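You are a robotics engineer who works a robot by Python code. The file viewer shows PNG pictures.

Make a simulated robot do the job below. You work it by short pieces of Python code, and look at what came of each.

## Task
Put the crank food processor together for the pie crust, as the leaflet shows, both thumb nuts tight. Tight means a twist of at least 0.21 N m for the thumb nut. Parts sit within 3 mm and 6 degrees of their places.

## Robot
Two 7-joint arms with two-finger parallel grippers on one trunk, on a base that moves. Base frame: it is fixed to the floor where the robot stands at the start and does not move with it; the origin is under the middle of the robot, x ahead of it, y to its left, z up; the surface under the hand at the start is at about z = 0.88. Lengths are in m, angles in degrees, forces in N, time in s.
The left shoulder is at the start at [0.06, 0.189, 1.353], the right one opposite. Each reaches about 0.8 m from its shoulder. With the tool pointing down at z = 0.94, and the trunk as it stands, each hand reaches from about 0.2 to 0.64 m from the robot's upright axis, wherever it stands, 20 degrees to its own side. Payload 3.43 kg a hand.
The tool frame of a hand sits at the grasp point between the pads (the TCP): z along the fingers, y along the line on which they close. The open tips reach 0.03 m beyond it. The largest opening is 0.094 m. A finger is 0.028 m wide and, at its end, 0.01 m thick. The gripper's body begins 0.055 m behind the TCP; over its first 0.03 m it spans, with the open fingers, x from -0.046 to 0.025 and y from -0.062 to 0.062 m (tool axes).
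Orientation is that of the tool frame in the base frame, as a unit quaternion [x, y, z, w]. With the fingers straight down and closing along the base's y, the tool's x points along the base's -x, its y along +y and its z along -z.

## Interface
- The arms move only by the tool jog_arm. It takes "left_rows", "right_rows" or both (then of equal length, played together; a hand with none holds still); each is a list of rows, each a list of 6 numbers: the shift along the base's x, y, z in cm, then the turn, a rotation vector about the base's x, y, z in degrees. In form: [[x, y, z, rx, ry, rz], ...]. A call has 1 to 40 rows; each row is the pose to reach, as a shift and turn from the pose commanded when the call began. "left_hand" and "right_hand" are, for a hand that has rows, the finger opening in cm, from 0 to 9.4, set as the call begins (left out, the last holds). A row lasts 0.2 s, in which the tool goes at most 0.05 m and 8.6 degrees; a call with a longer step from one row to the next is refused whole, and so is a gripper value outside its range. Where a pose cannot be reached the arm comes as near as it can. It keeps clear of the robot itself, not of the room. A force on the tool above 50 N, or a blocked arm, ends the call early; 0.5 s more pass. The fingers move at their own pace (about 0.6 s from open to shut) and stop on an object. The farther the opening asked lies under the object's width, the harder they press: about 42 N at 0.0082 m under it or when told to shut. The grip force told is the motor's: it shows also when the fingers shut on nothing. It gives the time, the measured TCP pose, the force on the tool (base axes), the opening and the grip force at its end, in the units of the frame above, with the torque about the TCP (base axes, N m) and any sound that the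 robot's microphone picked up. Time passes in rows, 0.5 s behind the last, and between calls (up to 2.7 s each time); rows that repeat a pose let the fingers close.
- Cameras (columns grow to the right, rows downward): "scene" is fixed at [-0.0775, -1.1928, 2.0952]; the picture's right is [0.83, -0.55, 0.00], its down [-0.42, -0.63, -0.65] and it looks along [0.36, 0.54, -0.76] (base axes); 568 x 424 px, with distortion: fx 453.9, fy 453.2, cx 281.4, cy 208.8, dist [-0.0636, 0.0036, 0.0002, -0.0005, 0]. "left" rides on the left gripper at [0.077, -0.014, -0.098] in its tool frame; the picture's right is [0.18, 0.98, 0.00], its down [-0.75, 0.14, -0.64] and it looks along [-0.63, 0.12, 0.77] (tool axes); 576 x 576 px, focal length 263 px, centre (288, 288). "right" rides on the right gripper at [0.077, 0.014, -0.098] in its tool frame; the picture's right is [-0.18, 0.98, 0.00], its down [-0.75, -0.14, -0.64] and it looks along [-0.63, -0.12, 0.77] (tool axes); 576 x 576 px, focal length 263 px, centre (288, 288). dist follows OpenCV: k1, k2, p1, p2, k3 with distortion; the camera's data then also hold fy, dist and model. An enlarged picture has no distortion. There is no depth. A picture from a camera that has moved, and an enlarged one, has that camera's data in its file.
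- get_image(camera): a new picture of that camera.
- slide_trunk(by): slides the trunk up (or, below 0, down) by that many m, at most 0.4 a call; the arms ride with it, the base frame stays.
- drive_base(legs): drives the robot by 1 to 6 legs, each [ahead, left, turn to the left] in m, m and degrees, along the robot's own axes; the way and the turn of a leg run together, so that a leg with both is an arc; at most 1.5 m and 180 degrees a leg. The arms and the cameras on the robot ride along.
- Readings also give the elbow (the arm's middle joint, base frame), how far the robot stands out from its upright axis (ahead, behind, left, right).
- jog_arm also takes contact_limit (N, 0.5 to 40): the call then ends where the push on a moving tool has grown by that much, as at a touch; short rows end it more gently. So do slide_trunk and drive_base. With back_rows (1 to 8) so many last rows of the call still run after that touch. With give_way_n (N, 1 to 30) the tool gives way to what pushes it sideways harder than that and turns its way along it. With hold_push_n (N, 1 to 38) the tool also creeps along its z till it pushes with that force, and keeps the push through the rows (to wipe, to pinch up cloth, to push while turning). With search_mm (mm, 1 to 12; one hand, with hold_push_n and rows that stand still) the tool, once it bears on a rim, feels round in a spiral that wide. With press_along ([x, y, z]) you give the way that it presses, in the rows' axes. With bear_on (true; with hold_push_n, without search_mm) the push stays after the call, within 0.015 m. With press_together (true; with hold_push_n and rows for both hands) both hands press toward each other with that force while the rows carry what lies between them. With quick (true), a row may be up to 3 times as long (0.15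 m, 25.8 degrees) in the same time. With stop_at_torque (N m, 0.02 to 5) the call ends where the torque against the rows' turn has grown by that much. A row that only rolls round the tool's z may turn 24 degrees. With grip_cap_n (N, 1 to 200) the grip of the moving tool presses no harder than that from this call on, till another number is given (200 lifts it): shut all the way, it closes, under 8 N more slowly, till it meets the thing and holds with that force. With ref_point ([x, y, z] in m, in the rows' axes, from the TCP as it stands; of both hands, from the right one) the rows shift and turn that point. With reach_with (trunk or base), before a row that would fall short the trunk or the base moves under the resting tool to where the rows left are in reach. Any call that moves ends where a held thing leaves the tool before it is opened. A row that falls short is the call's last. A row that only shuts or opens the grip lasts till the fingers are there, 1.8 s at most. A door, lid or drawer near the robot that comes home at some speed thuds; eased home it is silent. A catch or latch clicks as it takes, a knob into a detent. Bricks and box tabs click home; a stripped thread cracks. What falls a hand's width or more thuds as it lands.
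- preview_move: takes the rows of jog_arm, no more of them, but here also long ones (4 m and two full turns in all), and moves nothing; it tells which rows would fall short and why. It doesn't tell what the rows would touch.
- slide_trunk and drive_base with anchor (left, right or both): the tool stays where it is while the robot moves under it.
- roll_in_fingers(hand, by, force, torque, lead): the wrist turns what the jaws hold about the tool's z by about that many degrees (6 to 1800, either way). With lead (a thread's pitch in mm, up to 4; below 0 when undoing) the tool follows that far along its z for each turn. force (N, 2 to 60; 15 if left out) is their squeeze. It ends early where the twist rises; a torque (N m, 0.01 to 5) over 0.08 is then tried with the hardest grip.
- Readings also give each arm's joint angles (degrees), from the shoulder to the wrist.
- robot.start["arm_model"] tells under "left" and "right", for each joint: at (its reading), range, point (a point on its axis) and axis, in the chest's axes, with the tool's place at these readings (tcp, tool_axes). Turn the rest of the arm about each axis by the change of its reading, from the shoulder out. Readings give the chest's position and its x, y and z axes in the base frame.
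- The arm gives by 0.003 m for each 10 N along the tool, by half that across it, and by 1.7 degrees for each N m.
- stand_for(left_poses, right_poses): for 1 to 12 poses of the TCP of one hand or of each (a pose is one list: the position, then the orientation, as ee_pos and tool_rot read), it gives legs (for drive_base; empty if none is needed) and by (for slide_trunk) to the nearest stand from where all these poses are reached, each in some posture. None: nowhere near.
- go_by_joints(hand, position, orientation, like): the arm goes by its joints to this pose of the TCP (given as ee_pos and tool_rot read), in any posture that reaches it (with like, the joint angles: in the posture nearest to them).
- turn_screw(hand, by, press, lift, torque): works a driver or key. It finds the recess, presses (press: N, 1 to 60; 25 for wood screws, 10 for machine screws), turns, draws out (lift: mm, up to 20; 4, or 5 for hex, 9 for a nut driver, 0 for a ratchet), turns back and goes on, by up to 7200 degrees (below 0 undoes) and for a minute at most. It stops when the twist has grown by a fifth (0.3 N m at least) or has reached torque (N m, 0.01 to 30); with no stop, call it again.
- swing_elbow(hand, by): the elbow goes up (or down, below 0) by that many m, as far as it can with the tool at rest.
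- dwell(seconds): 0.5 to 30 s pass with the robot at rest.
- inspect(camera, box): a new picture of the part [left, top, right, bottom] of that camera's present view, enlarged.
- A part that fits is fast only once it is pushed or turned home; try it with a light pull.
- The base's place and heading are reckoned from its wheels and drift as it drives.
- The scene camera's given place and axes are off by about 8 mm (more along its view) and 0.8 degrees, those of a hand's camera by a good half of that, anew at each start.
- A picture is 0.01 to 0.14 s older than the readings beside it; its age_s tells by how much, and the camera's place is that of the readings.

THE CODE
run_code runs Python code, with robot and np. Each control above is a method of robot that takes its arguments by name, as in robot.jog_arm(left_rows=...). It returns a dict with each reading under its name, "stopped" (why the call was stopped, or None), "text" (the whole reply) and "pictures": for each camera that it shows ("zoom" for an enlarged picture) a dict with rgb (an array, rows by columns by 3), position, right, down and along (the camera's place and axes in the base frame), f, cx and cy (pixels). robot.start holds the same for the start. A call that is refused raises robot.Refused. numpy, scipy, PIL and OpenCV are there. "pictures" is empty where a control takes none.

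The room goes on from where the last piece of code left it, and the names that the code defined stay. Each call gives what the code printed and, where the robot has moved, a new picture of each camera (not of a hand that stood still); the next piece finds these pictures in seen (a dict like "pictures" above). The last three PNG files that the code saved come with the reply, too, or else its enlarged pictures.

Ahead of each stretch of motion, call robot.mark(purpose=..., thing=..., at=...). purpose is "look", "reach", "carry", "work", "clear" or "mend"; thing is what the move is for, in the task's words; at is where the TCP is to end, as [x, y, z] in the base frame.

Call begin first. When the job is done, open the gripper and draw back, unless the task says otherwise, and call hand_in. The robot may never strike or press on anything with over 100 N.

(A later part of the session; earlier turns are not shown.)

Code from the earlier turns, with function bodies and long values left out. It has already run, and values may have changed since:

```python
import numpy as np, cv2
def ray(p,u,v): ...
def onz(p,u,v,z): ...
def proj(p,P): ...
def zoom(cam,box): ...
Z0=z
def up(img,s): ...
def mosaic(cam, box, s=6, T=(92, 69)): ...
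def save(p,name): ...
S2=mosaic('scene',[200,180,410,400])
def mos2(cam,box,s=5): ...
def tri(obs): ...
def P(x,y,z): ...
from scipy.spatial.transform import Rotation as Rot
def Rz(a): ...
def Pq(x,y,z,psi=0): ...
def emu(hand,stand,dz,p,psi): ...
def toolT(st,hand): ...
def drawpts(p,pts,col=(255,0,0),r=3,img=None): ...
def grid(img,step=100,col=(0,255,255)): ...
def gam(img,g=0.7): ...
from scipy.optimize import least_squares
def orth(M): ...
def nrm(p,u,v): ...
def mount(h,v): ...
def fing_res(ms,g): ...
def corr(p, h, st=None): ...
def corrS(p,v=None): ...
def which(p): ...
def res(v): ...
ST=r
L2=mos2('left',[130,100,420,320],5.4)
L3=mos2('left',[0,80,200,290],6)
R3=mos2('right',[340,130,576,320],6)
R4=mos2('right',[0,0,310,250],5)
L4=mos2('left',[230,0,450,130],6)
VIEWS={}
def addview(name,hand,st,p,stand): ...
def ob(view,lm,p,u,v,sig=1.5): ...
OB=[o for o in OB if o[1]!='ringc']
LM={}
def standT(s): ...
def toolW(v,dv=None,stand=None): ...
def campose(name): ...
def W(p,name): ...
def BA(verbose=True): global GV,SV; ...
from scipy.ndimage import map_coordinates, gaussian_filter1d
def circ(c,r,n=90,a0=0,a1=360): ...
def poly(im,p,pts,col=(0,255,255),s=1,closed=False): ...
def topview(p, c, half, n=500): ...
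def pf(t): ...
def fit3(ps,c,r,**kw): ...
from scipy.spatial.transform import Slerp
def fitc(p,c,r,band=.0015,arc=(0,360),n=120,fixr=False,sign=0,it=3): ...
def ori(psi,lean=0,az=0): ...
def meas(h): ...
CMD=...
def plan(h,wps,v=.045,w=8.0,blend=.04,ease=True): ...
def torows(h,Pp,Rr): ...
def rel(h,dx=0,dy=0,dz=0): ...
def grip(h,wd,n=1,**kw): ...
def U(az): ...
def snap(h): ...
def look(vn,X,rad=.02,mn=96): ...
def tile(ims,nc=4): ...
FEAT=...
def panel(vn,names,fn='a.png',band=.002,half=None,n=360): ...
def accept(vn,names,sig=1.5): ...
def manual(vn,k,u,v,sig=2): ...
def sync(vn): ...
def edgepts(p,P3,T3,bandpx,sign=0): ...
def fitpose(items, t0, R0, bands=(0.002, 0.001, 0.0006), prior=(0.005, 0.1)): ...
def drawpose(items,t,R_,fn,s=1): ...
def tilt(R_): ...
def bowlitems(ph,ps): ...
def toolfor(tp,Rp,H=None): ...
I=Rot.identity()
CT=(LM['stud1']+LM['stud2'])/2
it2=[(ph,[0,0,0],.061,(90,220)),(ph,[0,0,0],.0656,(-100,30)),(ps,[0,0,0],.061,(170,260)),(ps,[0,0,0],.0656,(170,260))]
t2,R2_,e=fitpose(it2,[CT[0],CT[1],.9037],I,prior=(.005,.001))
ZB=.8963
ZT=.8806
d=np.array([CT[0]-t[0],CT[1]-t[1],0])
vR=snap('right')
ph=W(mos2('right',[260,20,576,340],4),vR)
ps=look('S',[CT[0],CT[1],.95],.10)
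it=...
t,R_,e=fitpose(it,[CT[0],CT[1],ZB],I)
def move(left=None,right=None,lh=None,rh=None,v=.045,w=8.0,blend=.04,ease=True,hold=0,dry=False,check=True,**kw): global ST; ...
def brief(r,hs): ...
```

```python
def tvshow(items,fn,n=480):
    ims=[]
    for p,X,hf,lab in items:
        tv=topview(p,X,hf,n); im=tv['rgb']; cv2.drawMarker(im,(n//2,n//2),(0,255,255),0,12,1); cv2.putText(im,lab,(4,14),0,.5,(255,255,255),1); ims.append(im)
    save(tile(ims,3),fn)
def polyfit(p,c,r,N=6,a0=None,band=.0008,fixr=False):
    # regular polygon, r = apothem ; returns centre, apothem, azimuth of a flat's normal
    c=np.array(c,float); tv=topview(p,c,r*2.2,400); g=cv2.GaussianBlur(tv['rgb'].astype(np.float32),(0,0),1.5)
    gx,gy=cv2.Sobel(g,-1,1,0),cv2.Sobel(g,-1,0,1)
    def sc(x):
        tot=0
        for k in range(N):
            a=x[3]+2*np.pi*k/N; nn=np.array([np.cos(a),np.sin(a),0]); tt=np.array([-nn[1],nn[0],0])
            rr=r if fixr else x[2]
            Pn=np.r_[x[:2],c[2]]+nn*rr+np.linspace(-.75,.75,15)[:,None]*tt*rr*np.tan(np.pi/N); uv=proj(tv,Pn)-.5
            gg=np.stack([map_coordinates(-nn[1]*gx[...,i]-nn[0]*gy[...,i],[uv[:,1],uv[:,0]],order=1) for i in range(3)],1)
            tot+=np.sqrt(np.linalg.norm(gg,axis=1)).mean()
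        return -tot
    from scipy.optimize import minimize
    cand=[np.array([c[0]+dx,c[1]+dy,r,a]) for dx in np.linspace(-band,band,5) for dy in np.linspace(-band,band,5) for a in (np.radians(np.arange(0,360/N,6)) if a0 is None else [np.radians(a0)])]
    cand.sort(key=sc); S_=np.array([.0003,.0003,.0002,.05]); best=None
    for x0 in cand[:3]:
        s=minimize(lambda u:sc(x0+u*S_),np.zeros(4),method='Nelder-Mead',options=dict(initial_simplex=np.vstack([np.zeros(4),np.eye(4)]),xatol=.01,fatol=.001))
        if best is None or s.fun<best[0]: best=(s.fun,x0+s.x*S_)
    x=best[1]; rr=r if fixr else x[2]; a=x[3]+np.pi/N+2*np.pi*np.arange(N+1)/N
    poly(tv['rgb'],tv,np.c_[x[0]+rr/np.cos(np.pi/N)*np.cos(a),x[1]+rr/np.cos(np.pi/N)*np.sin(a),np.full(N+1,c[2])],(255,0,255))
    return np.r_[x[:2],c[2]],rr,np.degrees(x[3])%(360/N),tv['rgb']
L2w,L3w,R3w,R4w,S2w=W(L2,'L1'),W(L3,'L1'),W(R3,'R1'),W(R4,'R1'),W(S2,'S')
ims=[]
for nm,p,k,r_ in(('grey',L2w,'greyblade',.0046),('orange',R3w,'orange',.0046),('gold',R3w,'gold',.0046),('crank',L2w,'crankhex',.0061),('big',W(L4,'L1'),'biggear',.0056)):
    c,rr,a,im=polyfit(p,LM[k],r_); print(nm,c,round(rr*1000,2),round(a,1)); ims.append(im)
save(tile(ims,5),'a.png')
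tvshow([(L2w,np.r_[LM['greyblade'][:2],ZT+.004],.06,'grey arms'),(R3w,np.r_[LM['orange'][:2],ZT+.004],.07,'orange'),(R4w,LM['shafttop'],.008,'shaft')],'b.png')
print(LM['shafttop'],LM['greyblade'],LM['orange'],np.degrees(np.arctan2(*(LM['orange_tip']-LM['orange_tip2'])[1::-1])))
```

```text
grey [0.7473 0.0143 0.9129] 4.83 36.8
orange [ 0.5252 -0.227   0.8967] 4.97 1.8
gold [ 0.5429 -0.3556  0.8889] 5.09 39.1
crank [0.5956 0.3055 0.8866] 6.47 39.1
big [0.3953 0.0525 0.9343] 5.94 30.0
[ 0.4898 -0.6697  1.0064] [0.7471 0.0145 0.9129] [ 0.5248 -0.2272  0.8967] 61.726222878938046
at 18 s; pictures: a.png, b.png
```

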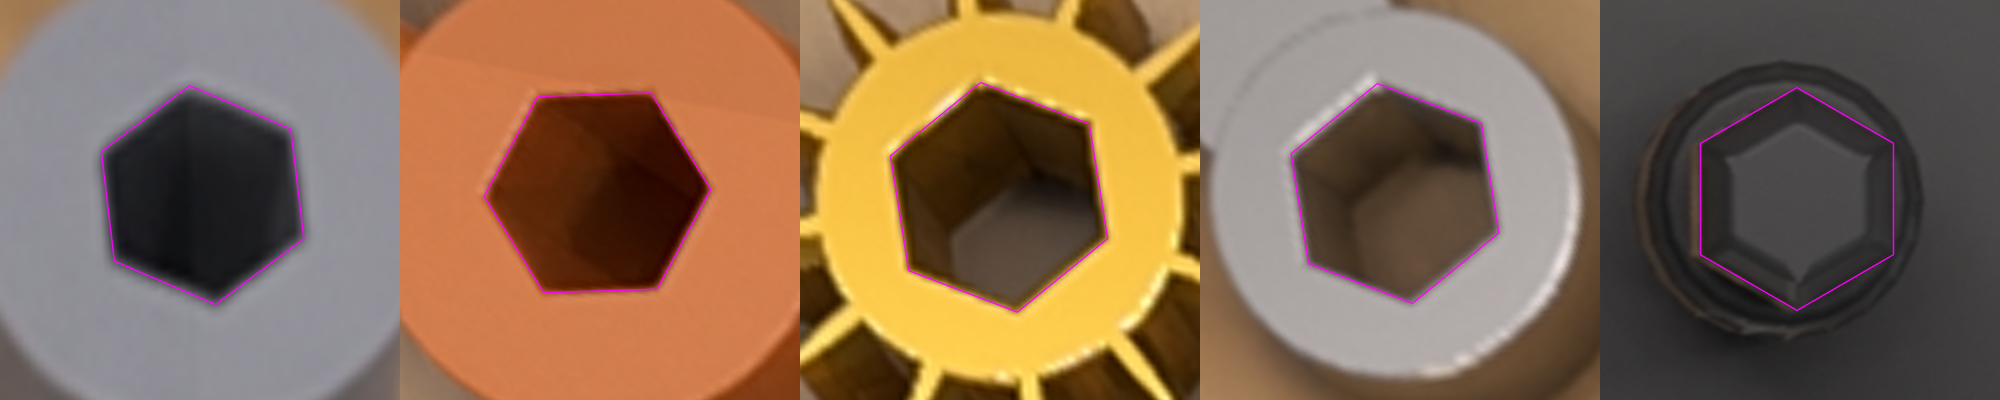

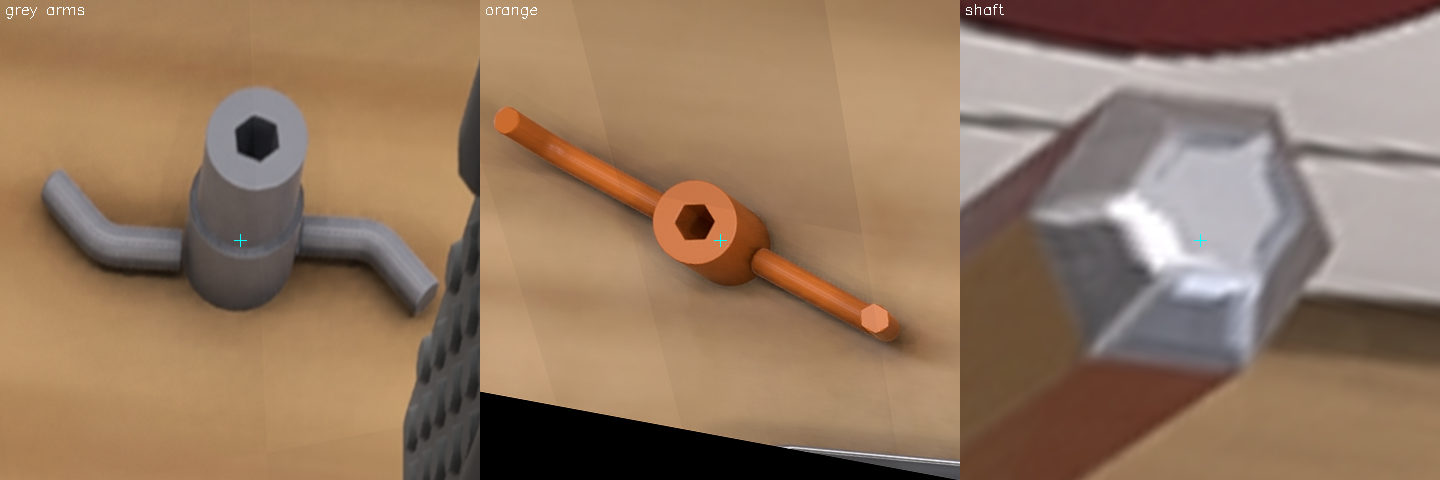

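```python
Xl,e=tri([(W(Z0,'S'),441,249),(W(dict(f=263.,cx=288.,cy=288.),'R1'),37,418)]); print('leaflet top corner',Xl,e)
robot.mark(purpose='clear',thing='bowl',at=[float(x) for x in rel('right',-.015,0,.07)])
r=grip('right',2.6)
zt=CMD['right'][1].apply([0,0,1])
SH=LM['shafttop'].copy()
pre=np.array([SH[0],SH[1],SH[2]+.055])
wps=[(CMD['right'][0]-zt*.075,None,.03),(np.array([.44,-.15,1.10]),ori(-65),.1),(np.array([.47,-.55,1.09]),ori(-40),.08),(pre,ori(-34.7))]
robot.mark(purpose='reach',thing='shaft',at=[float(x) for x in SH])
r=move(right=wps)
vR=snap('right'); panel(vR,['br_h2','br_h3','br_h4','lid_c','lid_p1','lid_p2','lid_h2'],'b.png')
ph=W(mos2('right',[200,130,380,330],6),vR); save(ph,'a.png')
ps=look('S',[CT[0],CT[1],.95],.10); save(up(ps['rgb'],2),'c.png')
```

```text
leaflet top corner [ 0.676  -0.9149  1.1422] [np.float64(0.1), np.float64(0.1)]
t=19.7 right pos=[0.4774 0.0723 0.9878] err(mm)=[-0.5  2.3  1.4] rot err=[-0.3 -0.3 -0.1] F=[0.0, -0.4, -0.9] T=[0.01, 0.02, -0.01] w=0.0263 g=0.0
t=24.8 right pos=[ 0.4912 -0.6667  1.0603] err(mm)=[ 1.4  3.  -1.1] rot err=[0.  0.1 0. ] F=[0.5, 0.0, -0.6] T=[-0.01, 0.01, 0.0] w=0.0263 g=0.1
R7 br_h2 d(mm) [0.35 1.16] r 6.4 e 0.05
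R7 br_h3 d(mm) [0.54 1.27] r 9.95 e 0.04
R7 br_h4 d(mm) [0.31 1.23] r 4.95 e 0.04
R7 lid_c d(mm) [0.55 1.08] r 6.54 e 0.0
R7 lid_p1 d(mm) [0.41 0.66] r 2.66 e 0.07
R7 lid_p2 d(mm) [ 1.14 -0.14] r 2.64 e 0.07
R7 lid_h2 d(mm) [0.46 1.13] r 4.88 e 0.0
at 25 s; pictures: scene, right, b.png, a.png, c.png
```

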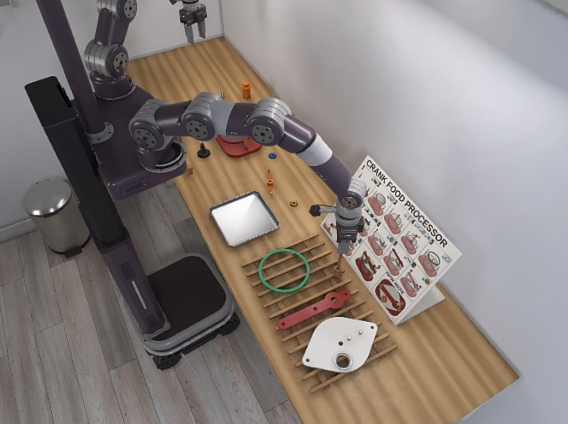

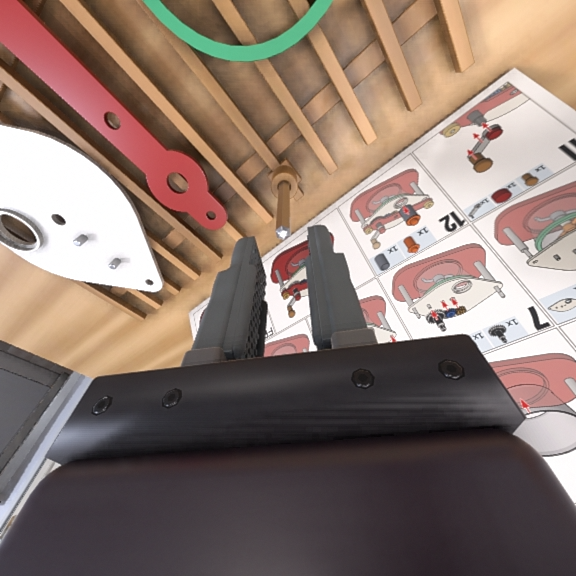

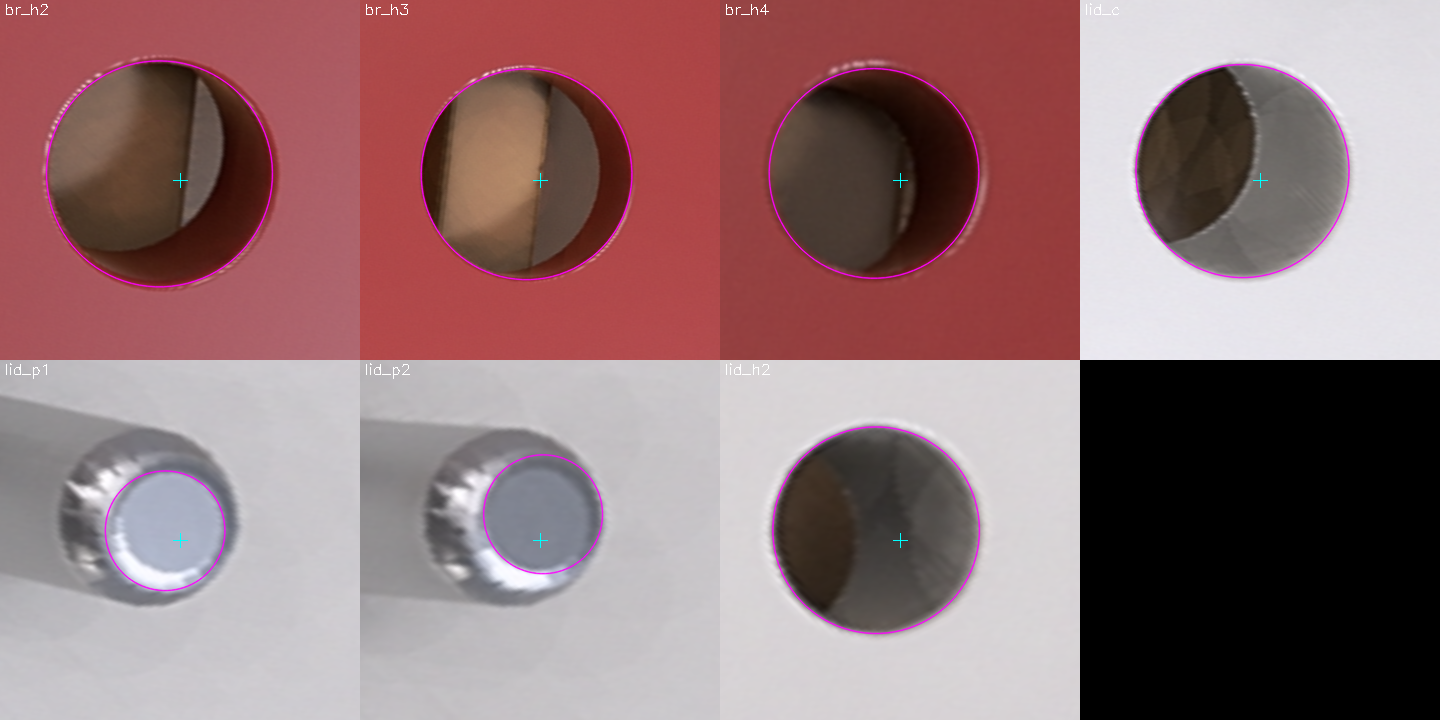

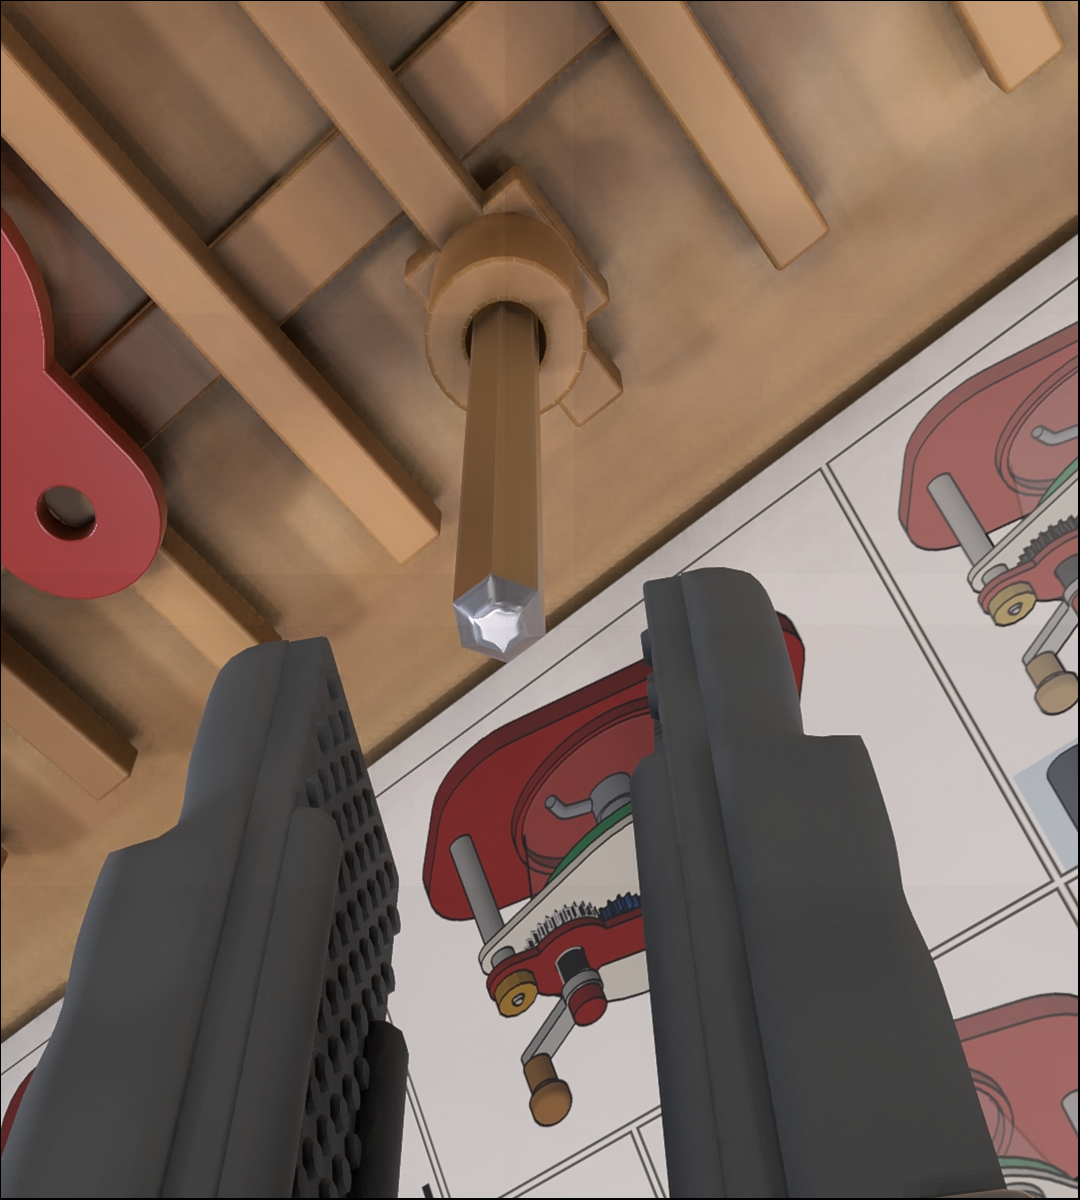

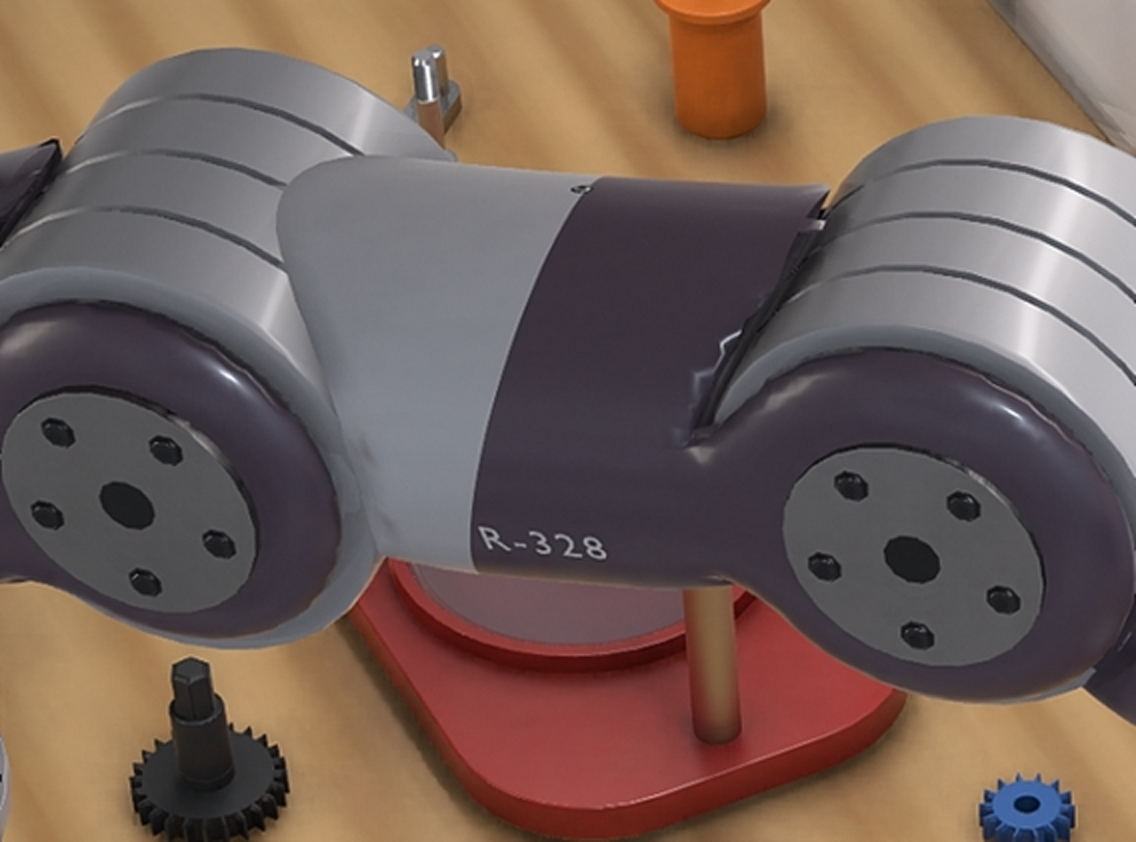

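```python
accept(vR,['br_h2','br_h3','br_h4','lid_c','lid_h2']); manual(vR,'lid_p1',170,520); manual(vR,'lid_p2',537,520)
ob(vR,'shafttop',ph,499,625); ob(vR,'holder',ph,506,336,2); ob('S','holder',S2,853,541); ob('R1','holder',R4,925,1036,2)
OB=[o for o in OB if not(o[0]=='R1' and o[1]=='shafttop')]; ob('R1','shafttop',R4,824,1170)
FEAT.update(br_h2=.0064,lid_p1=.0023,lid_p2=.0023)
BA(); print(VIEWS[vR]['dv']*1000,LM['shafttop'],LM['holder']); sync(vR)
ph=W(ph,vR); c,rr,a,im=polyfit(ph,LM['shafttop']-[0,0,.003],.0045); print(c,rr,a); save(im,'a.png')
dv=LM['shafttop']-LM['holder']; print('lean',np.degrees(dv[:2]/dv[2]))
```

```text
rms 0.62 worst [('S', 'stud2', 2.4), ('L0', 'greyblade', 1.7), ('R1', 'shafttop', 1.6), ('R1', 'holder', 1.4)]
left [ 0.0834 -0.0164 -0.1037] [-0.2535  0.1647 -0.253 ]
right [ 0.0759  0.0148 -0.0938] [ 0.4489  0.3621 -0.0124]
stands {0: array([ 0.0007, -0.001 , -0.0007]), 1: array([0., 0., 0.])} tip [ 0.0136  0.0004 -0.    ]
[-0.4808 -0.6542 -0.2938 -0.2418 -0.3909  0.1345] [ 0.4901 -0.6689  1.0071] [ 0.4903 -0.669   0.9176]
sync right [ 1.28  1.92 -1.56] [0.01 0.07 0.06]
[ 0.4908 -0.6695  1.0041] 0.0045469706002118655 54.46361671157386
lean [-0.1337  0.04  ]
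at 25 s; pictures: a.png
```

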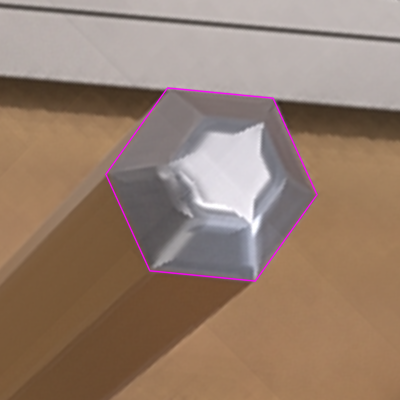

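```python
SH=LM['shafttop'].copy()
r=move(right=[(SH,ori(-35.5))],v=.025)
r=grip('right',0)
vR=snap('right'); panel(vR,['br_h2','br_h3','br_h4','lid_c'],'b.png')
ph=W(mos2('right',[200,130,380,330],6),vR); save(ph,'a.png')
```

```text
t=26.0 right pos=[ 0.4889 -0.6696  1.0083] err(mm)=[-1.2 -0.7  1.2] rot err=[0.3 0.3 0.3] F=[-0.4, -0.4, -0.4] T=[0.02, -0.03, 0.01] w=0.0263 g=0.1
t=26.6 right pos=[ 0.4884 -0.6692  1.0084] err(mm)=[-1.7 -0.3  1.3] rot err=[ 0.2  0.2 -0.2] F=[1.2, 0.0, 0.8] T=[-0.02, -0.03, 0.01] w=0.0081 g=42.2
R8 br_h2 d(mm) [-0.11 -0.82] r 6.56 e 0.01
R8 br_h3 d(mm) [-0.08 -0.71] r 9.91 e 0.04
R8 br_h4 d(mm) [-0.21 -0.82] r 4.93 e 0.04
R8 lid_c d(mm) [-0.1 -0.4] r 6.5 e 0.0
at 27 s; pictures: scene, right, b.png, a.png
```

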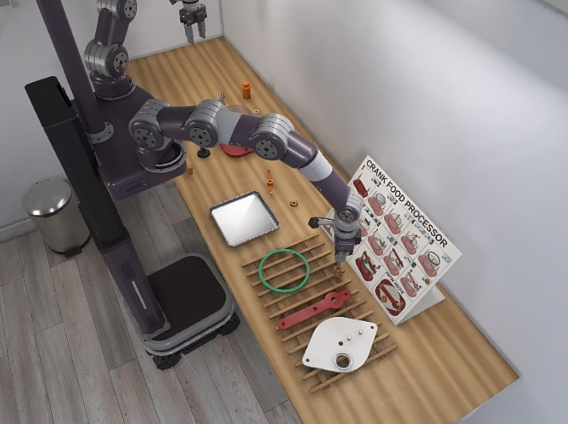

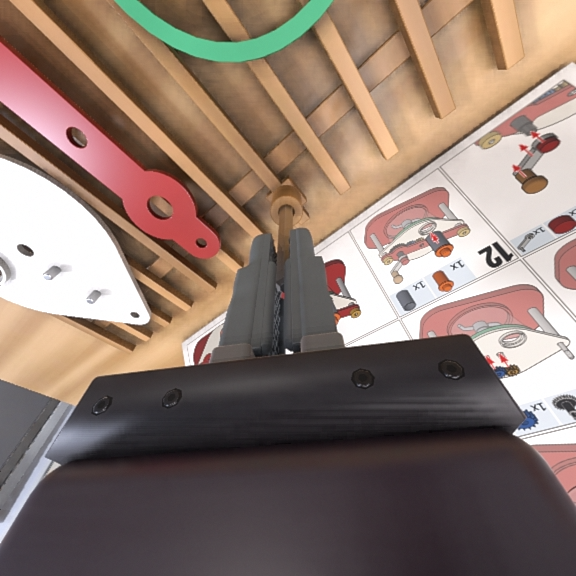

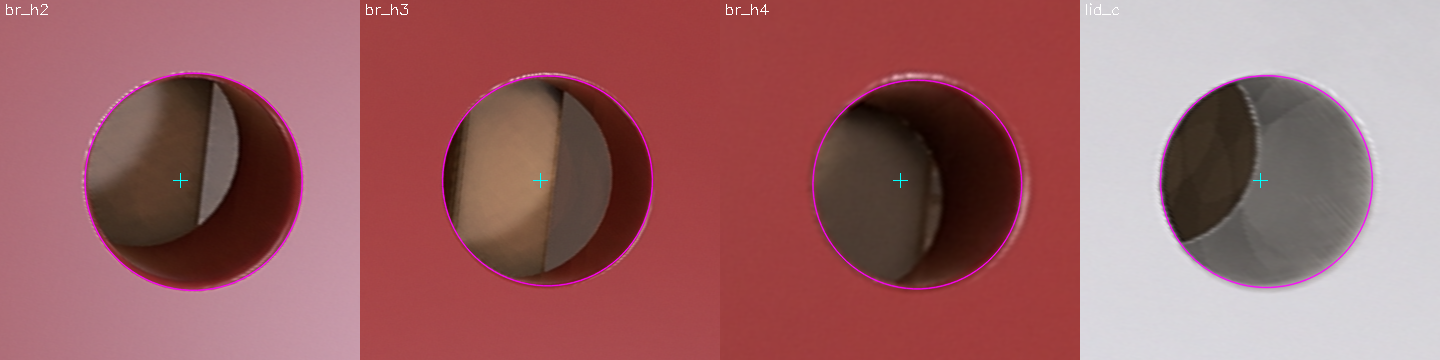

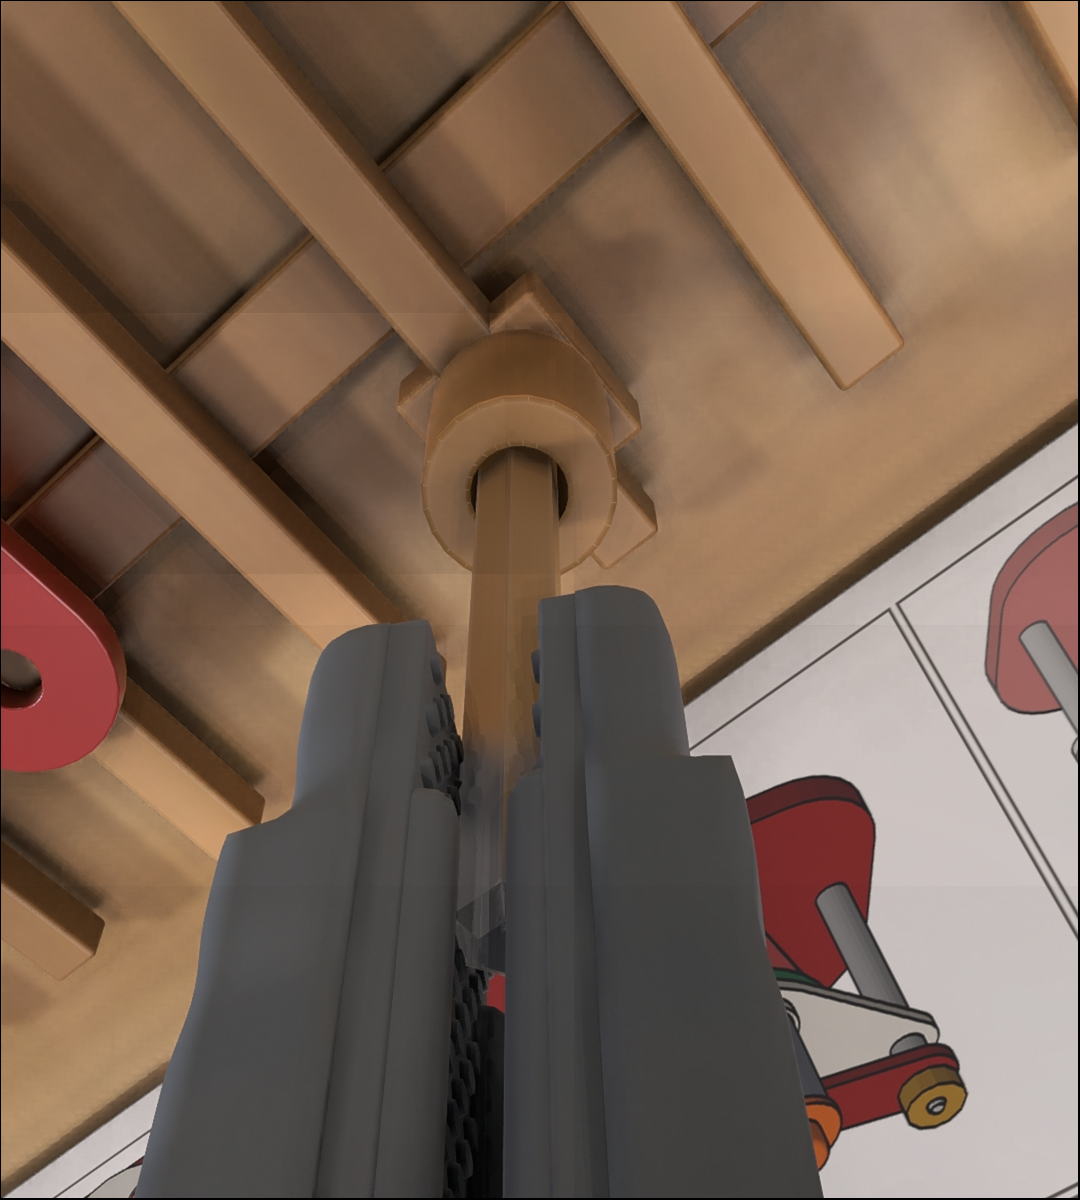

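```python
accept(vR,['br_h2','br_h3','br_h4','lid_c']); ob(vR,'holder',ph,520,488,2); BA(False); print(VIEWS[vR]['dv']*1000)
tt,Rt=toolW(VIEWS[vR]); Rt=Rot.from_matrix(Rt)
HELD=(Rt.inv().apply(LM['shafttop']-tt),Rt.inv()*Rz(54.5)); print(HELD[0],tilt(HELD[1]))
sync(vR)
CT=(LM['stud1']+LM['stud2'])/2; AX=np.degrees(np.arctan2(*(LM['stud1']-LM['stud2'])[1::-1])); print(CT,AX)
tp,Rp=toolfor([CT[0],CT[1],.9195+.008+.112],Rz(AX+180))
wps=[(rel('right',0,0,.06),None,.02),(np.array([.46,-.50,1.11]),ori(-30),.08),(np.array([.47,.0,1.13]),Rp,.06),(tp+[0,0,.085],Rp,.025),(tp,Rp)]
robot.mark(purpose='carry',thing='shaft',at=[float(x) for x in tp-[0,0,.028]])
r=move(right=wps,v=.04)
vR=snap('right')
ph=W(mos2('right',[230,150,350,270],6),vR); save(ph,'a.png')
ps=look('S',[CT[0],CT[1],.95],.06); save(up(ps['rgb'],2),'c.png')
panel(vR,['sh1','sh2','stud1','stud2','blue','white','greyblade','crankhex'],'b.png')
```

```text
[ 0.0155  0.4877 -0.1093 -0.3298  0.1151  0.4196]
[-0.0007  0.0003  0.0011] [0.22 0.01]
sync right [-0.83 -0.13  1.14] [ 0.14  0.18 -0.16]
[0.5514 0.0761 1.0268] -95.11022166384473
t=32.6 right pos=[0.5492 0.0755 1.0411] err(mm)=[-1.4 -0.4  0.5] rot err=[ 0.2 -0.2  0.2] F=[-0.3, 0.0, 0.2] T=[0.0, -0.01, -0.01] w=0.0081 g=41.7
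R9 sh1 d(mm) [0.92 0.04] r 7.71 e 0.08
R9 sh2 d(mm) [0.89 0.67] r 7.71 e 0.06
R9 stud1 d(mm) [ 0.74 -0.01] r 2.98 e 0.03
R9 stud2 d(mm) [0.92 0.67] r 2.99 e 0.02
R9 blue d(mm) [0.38 1.09] r 4.18 e 0.0
R9 white d(mm) [0.63 0.18] r 9.98 e 0.05
R9 greyblade d(mm) [ 0.76 -0.74] r 11.75 e 0.17
R9 crankhex d(mm) [1.17 0.48] r 12.32 e 0.05
at 33 s; pictures: scene, right, a.png, c.png, b.png
```

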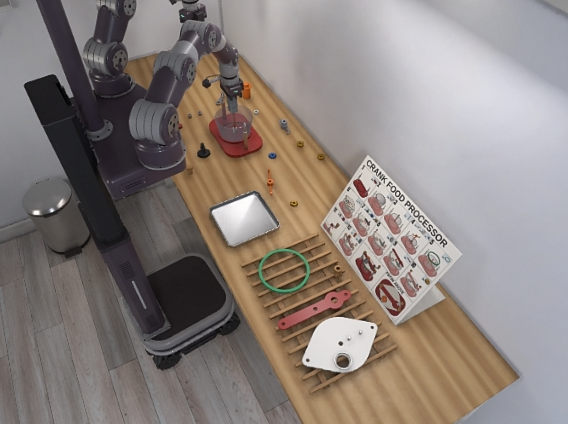

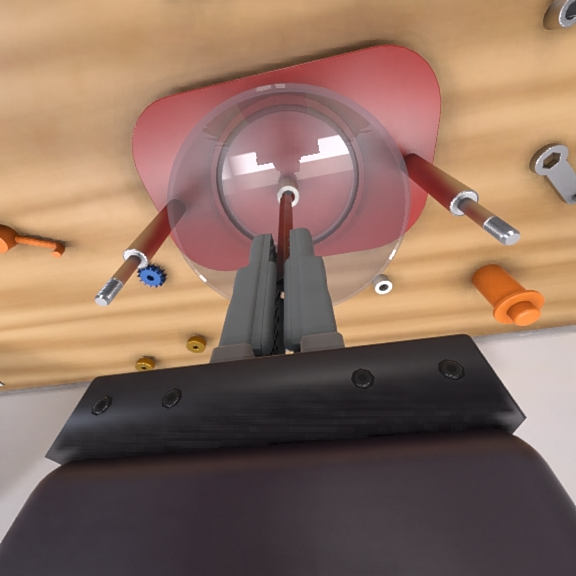

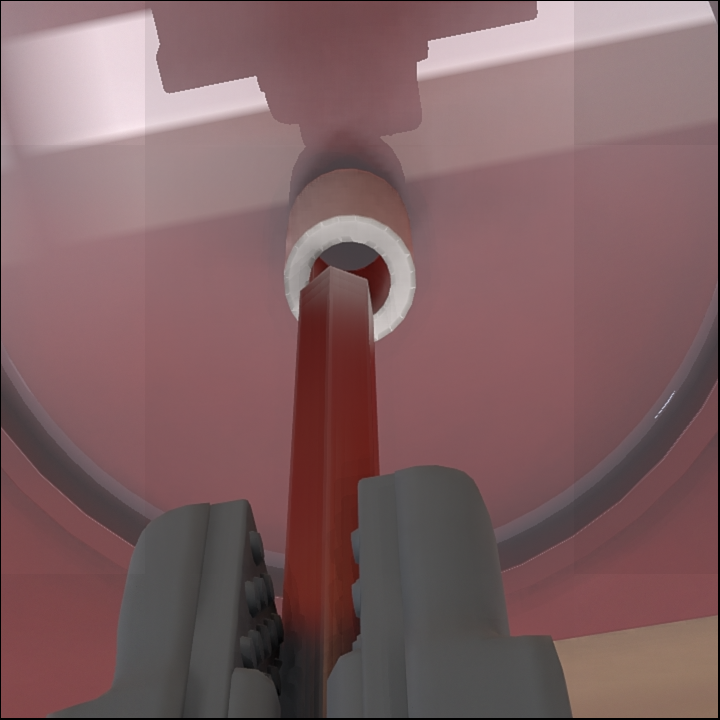

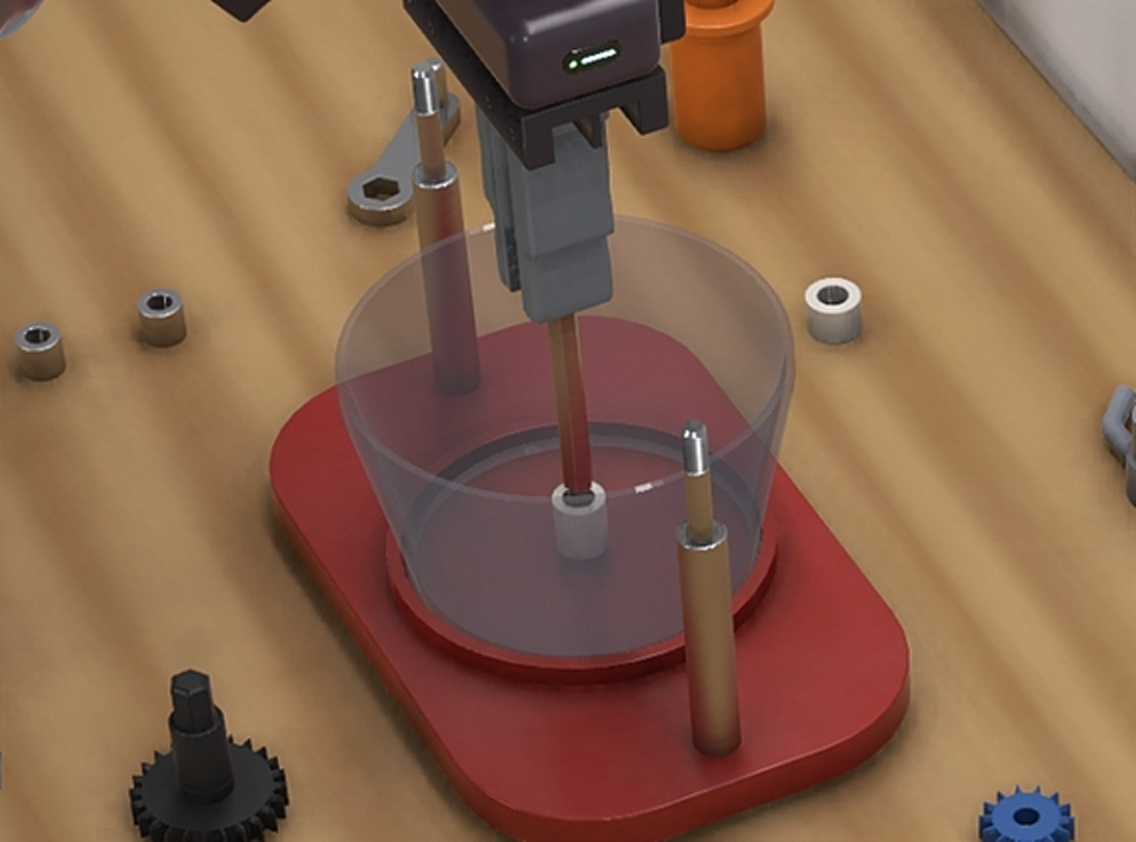

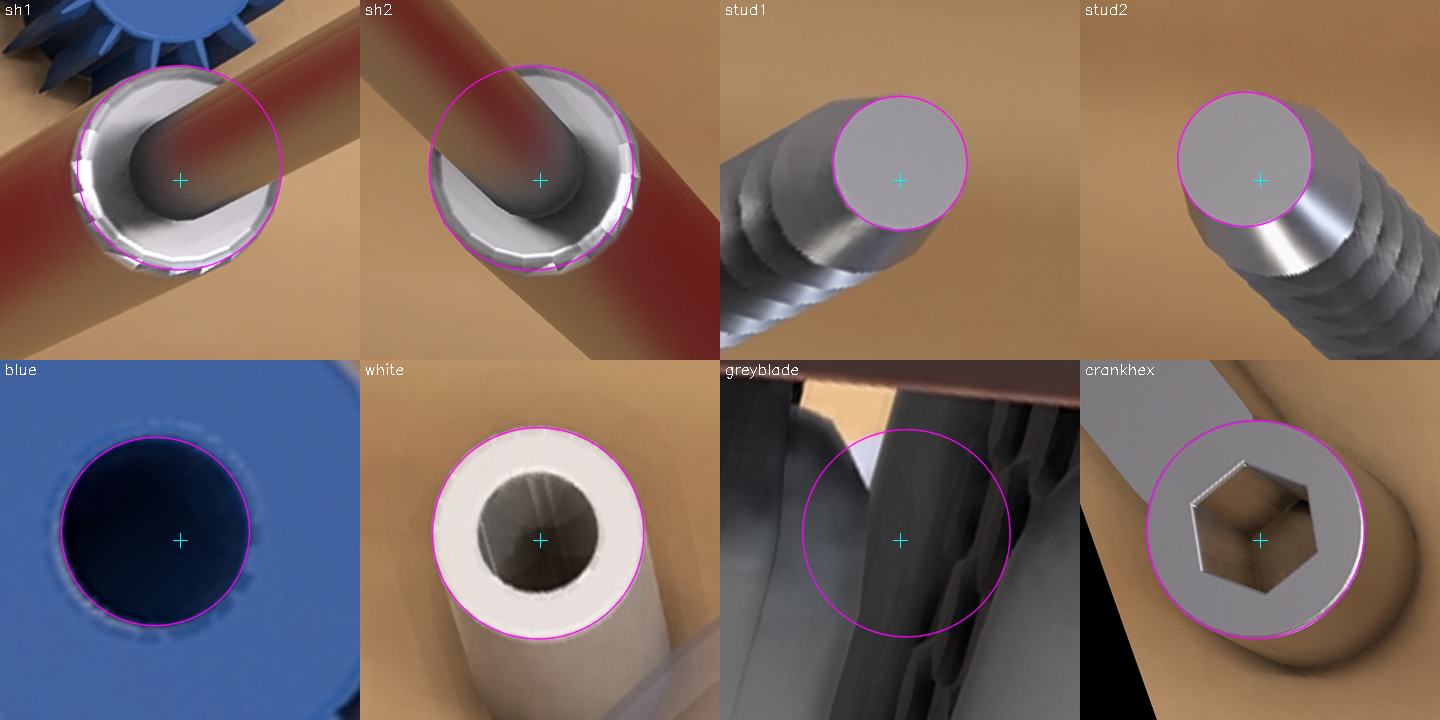

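```python
FEAT.update(sh1=.0077,sh2=.0077)
accept(vR,['stud1','stud2','blue','white','crankhex'],1.0); accept(vR,['sh1','sh2'],3); BA(); print(VIEWS[vR]['dv']*1000)
ph=W(ph,vR); ps=W(ps,'S'); CT=(LM['stud1']+LM['stud2'])/2
it=[(ph,[0,0,0],.009,(80,280)),(ph,[0,0,0],.0054,(110,250)),(ps,[0,0,0],.009,(140,340)),(ps,[0,0,0],.0054,(160,320))]
tb,Rb,e=fitpose(it,[CT[0],CT[1],.920],I,prior=(.005,.0001)); print('boss',tb,e,'centre',CT)
tt,Rt=toolW(VIEWS[vR]); Rt=Rot.from_matrix(Rt); top=tt+Rt.apply(HELD[0]); Rs=Rt*HELD[1]; print('top',top,tilt(Rs))
def hexpts(c,ap,a0): a=np.radians(a0+30+60*np.arange(7)); return np.c_[c[0]+ap/np.cos(np.pi/6)*np.cos(a),c[1]+ap/np.cos(np.pi/6)*np.sin(a),np.full(7,c[2])]
a0=Rs.as_euler('zyx',degrees=True)[0]
def f(x):
    H=hexpts(x,.0045,a0)[:6]; uv=proj(ph,H); out=[]
    for c in[(331,267),(301,291),(368,281)]: out+=list(uv[np.argmin(np.linalg.norm(uv-c,axis=1))]-c)
    uv=proj(ps,H)*2; out+=[(uv[:,0].min()-564)/1.5,(uv[:,0].max()-591)/1.5]
    return out
s=least_squares(f,top+Rs.apply([0,0,-.108]),x_scale=.001); foot=s.x; print('foot',foot,np.round(s.fun,1),'predicted',top+Rs.apply([0,0,foot[2]-top[2]]))
im=up(ps['rgb'],4); poly(im,ps,hexpts(foot,.0045,a0),s=4); poly(im,ps,circ(tb,.009),s=4); 
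im2=ph['rgb'].copy(); poly(im2,ph,hexpts(foot,.0045,a0)); poly(im2,ph,circ(tb,.009))
save(np.hstack([im[750:1250,900:1400],up(im2[160:410,220:470],2)]),'a.png')
```

```text
rms 0.63 worst [('S', 'stud2', 2.7), ('R1', 'holder', 1.8), ('R1', 'shafttop', 1.7), ('L0', 'greyblade', 1.6)]
left [ 0.0838 -0.0165 -0.1042] [-0.2605  0.1851 -0.2467]
right [ 0.0762  0.0149 -0.0942] [ 0.4437  0.3488 -0.0204]
stands {0: array([ 0.0008, -0.0008, -0.001 ]), 1: array([0., 0., 0.])} tip [0.0137 0.0006 0.    ]
[-0.5165 -0.2157  0.0174 -0.564  -0.134   0.465 ]
boss [0.5515 0.0766 0.922 ] 0.26380406803285616 centre [0.5512 0.0763 1.0275]
top [0.5503 0.0748 1.0396] [-0.26 -0.19]
foot [0.5508 0.0751 0.9311] [-0.2 -0.4 -0.2  1.5  0.5 -1.2 -0.3  0.6] predicted [0.5508 0.0751 0.9311]
at 33 s; pictures: a.png
```

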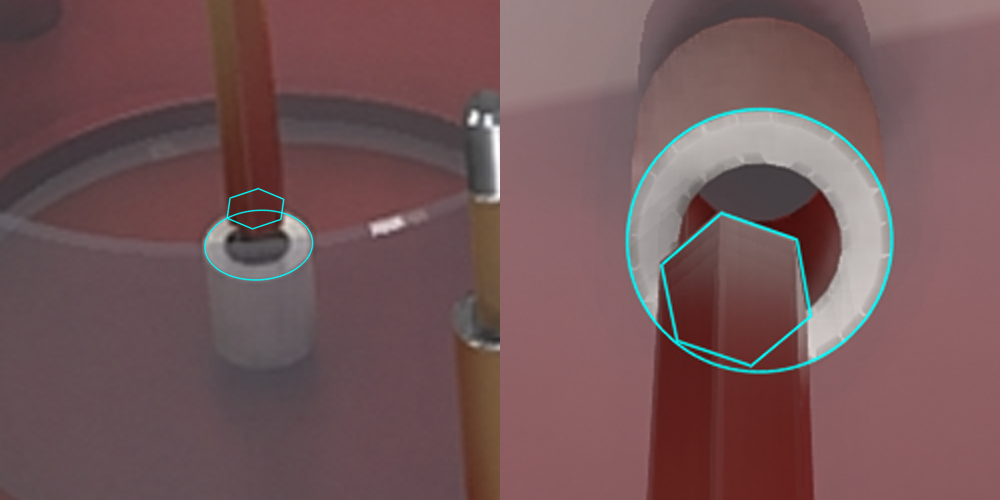

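```python
d=tb-foot; z0=CMD['right'][0][2]
r=move(right=[(rel('right',d[0],d[1],-.003),None,.001),(rel('right',d[0],d[1],-.031),None)],v=.004,contact_limit=6)
print('went down',z0-CMD['right'][0][2])
vR=snap('right')
ph=W(mos2('right',[230,150,350,270],6),vR); ps=look('S',[CT[0],CT[1],.95],.06)
save(np.hstack([ph['rgb'][:700],up(ps['rgb'],2)[:700,300:850]]),'a.png')
```

```text
t=35.1 right pos=[0.5492 0.0762 1.0156] err(mm)=[-2.1 -1.1  0. ] rot err=[ 0.2 -0.2  0.2] F=[0.1, 0.2, 0.4] T=[0.05, 0.0, -0.01] w=0.0081 g=41.8
  stopped in row 10 (right hand): the force on the tool changed by as much as was asked; the commanded pose now lies on the row's line, as far along as the tool got
went down 0.02499242753659403
at 35 s; pictures: scene, right, a.png
```

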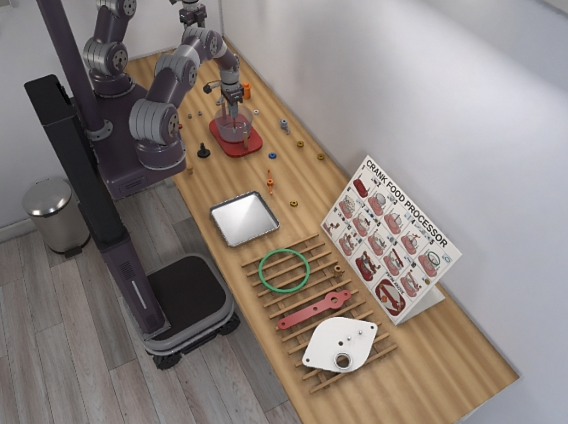

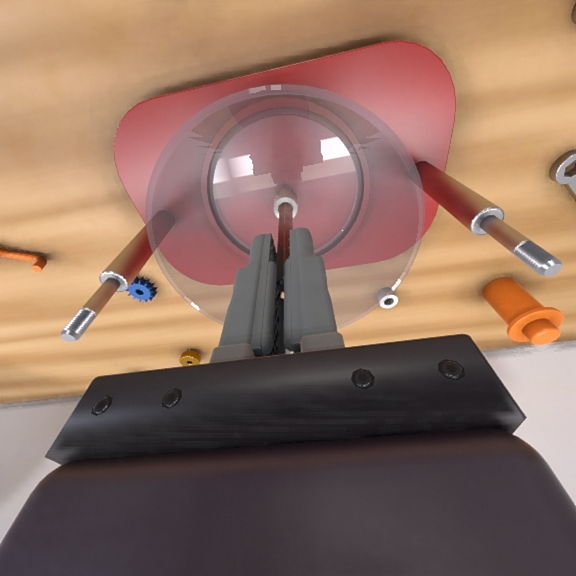

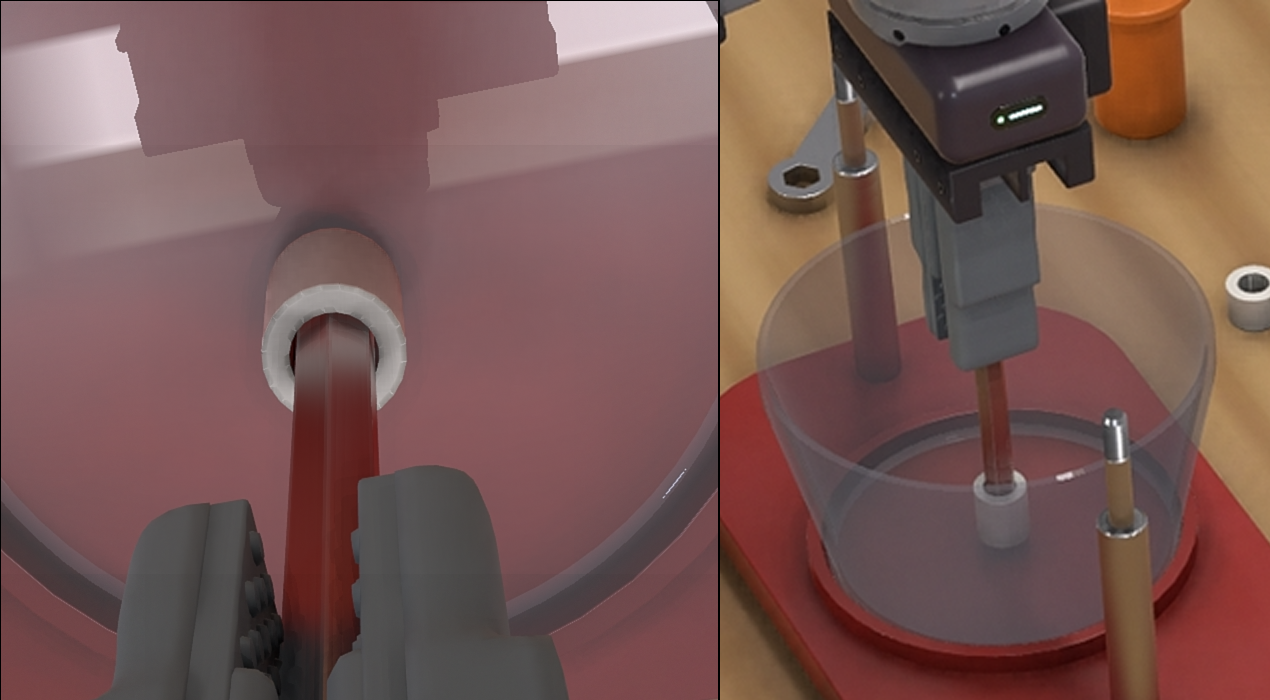

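```python
panel(vR,['stud1','stud2','blue','white'],'b.png'); accept(vR,['stud1','stud2','blue','white'],1.0); BA(False); print(VIEWS[vR]['dv']*1000)
for k in('bowlboss','blue','white','stud1','sh1','nut1','sp1','br_h2','gold'): print(k,LM[k])
p2=look(vR,[*LM['stud2'][:2],.897],.02); 
for z in(.895,.897,.899): print('post foot',pf(fitc(p2,[*LM['stud2'][:2],z],.008,band=.0015,arc=(170,300),fixr=True)),LM['stud2'])
L2w=W(L2,'L1')
for z in(.880,.8815,.883): print('white foot',pf(fitc(L2w,[*LM['white'][:2],z],.010,band=.0012,arc=(130,250),fixr=True)),LM['white'])
tt,Rt=toolW(VIEWS[vR]); print('shaft top',tt+Rt@HELD[0])
pw=W(mos2('right',[130,60,440,330],4),vR); ps=W(ps,'S')
it=[(pw,[0,0,0],.0757,(100,260)),(ps,[0,0,0],.0757,(120,180)),(ps,[0,0,0],.0757,(-50,30))]
t,R_,e=fitpose(it,[CT[0],CT[1],.9805],I); print('rim',t,tilt(R_),e); drawpose(it,t,R_,'a.png')
```

```text
R10 stud1 d(mm) [-0.07  0.4 ] r 2.97 e 0.02
R10 stud2 d(mm) [-0.36  0.63] r 2.97 e 0.02
R10 blue d(mm) [0.09 0.51] r 4.2 e 0.0
R10 white d(mm) [-0.12  0.63] r 9.99 e 0.05
[ 0.1845 -0.4414 -0.0535  0.2712  0.2946 -0.6404]
bowlboss [ 0.6635 -0.3495  0.9041]
blue [ 0.612  -0.1065  0.8894]
white [0.6975 0.1549 0.8934]
stud1 [ 0.5418 -0.0282  1.0276]
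sh1 [ 0.5419 -0.0281  0.985 ]
nut1 [ 0.7387 -0.1142  0.8934]
sp1 [0.4499 0.2893 0.893 ]
br_h2 [ 0.3579 -0.7351  0.9013]
gold [ 0.5428 -0.3553  0.8893]
post foot (0.5610,0.1824,0.8950) r=8.00 e=0.17 [0.5604 0.181  1.0276]
post foot (0.5602,0.1818,0.8970) r=8.00 e=0.15 [0.5604 0.181  1.0276]
post foot (0.5595,0.1810,0.8990) r=8.00 e=0.17 [0.5604 0.181  1.0276]
white foot (0.6976,0.1550,0.8800) r=10.00 e=0.09 [0.6975 0.1549 0.8934]
white foot (0.6965,0.1547,0.8815) r=10.00 e=0.09 [0.6975 0.1549 0.8934]
white foot (0.6981,0.1547,0.8830) r=10.00 e=0.26 [0.6975 0.1549 0.8934]
shaft top [0.5511 0.0763 1.0142]
rim [0.5523 0.076  0.9805] [0.1  0.04] 0.3988442379199915
at 35 s; pictures: b.png, a.png
```

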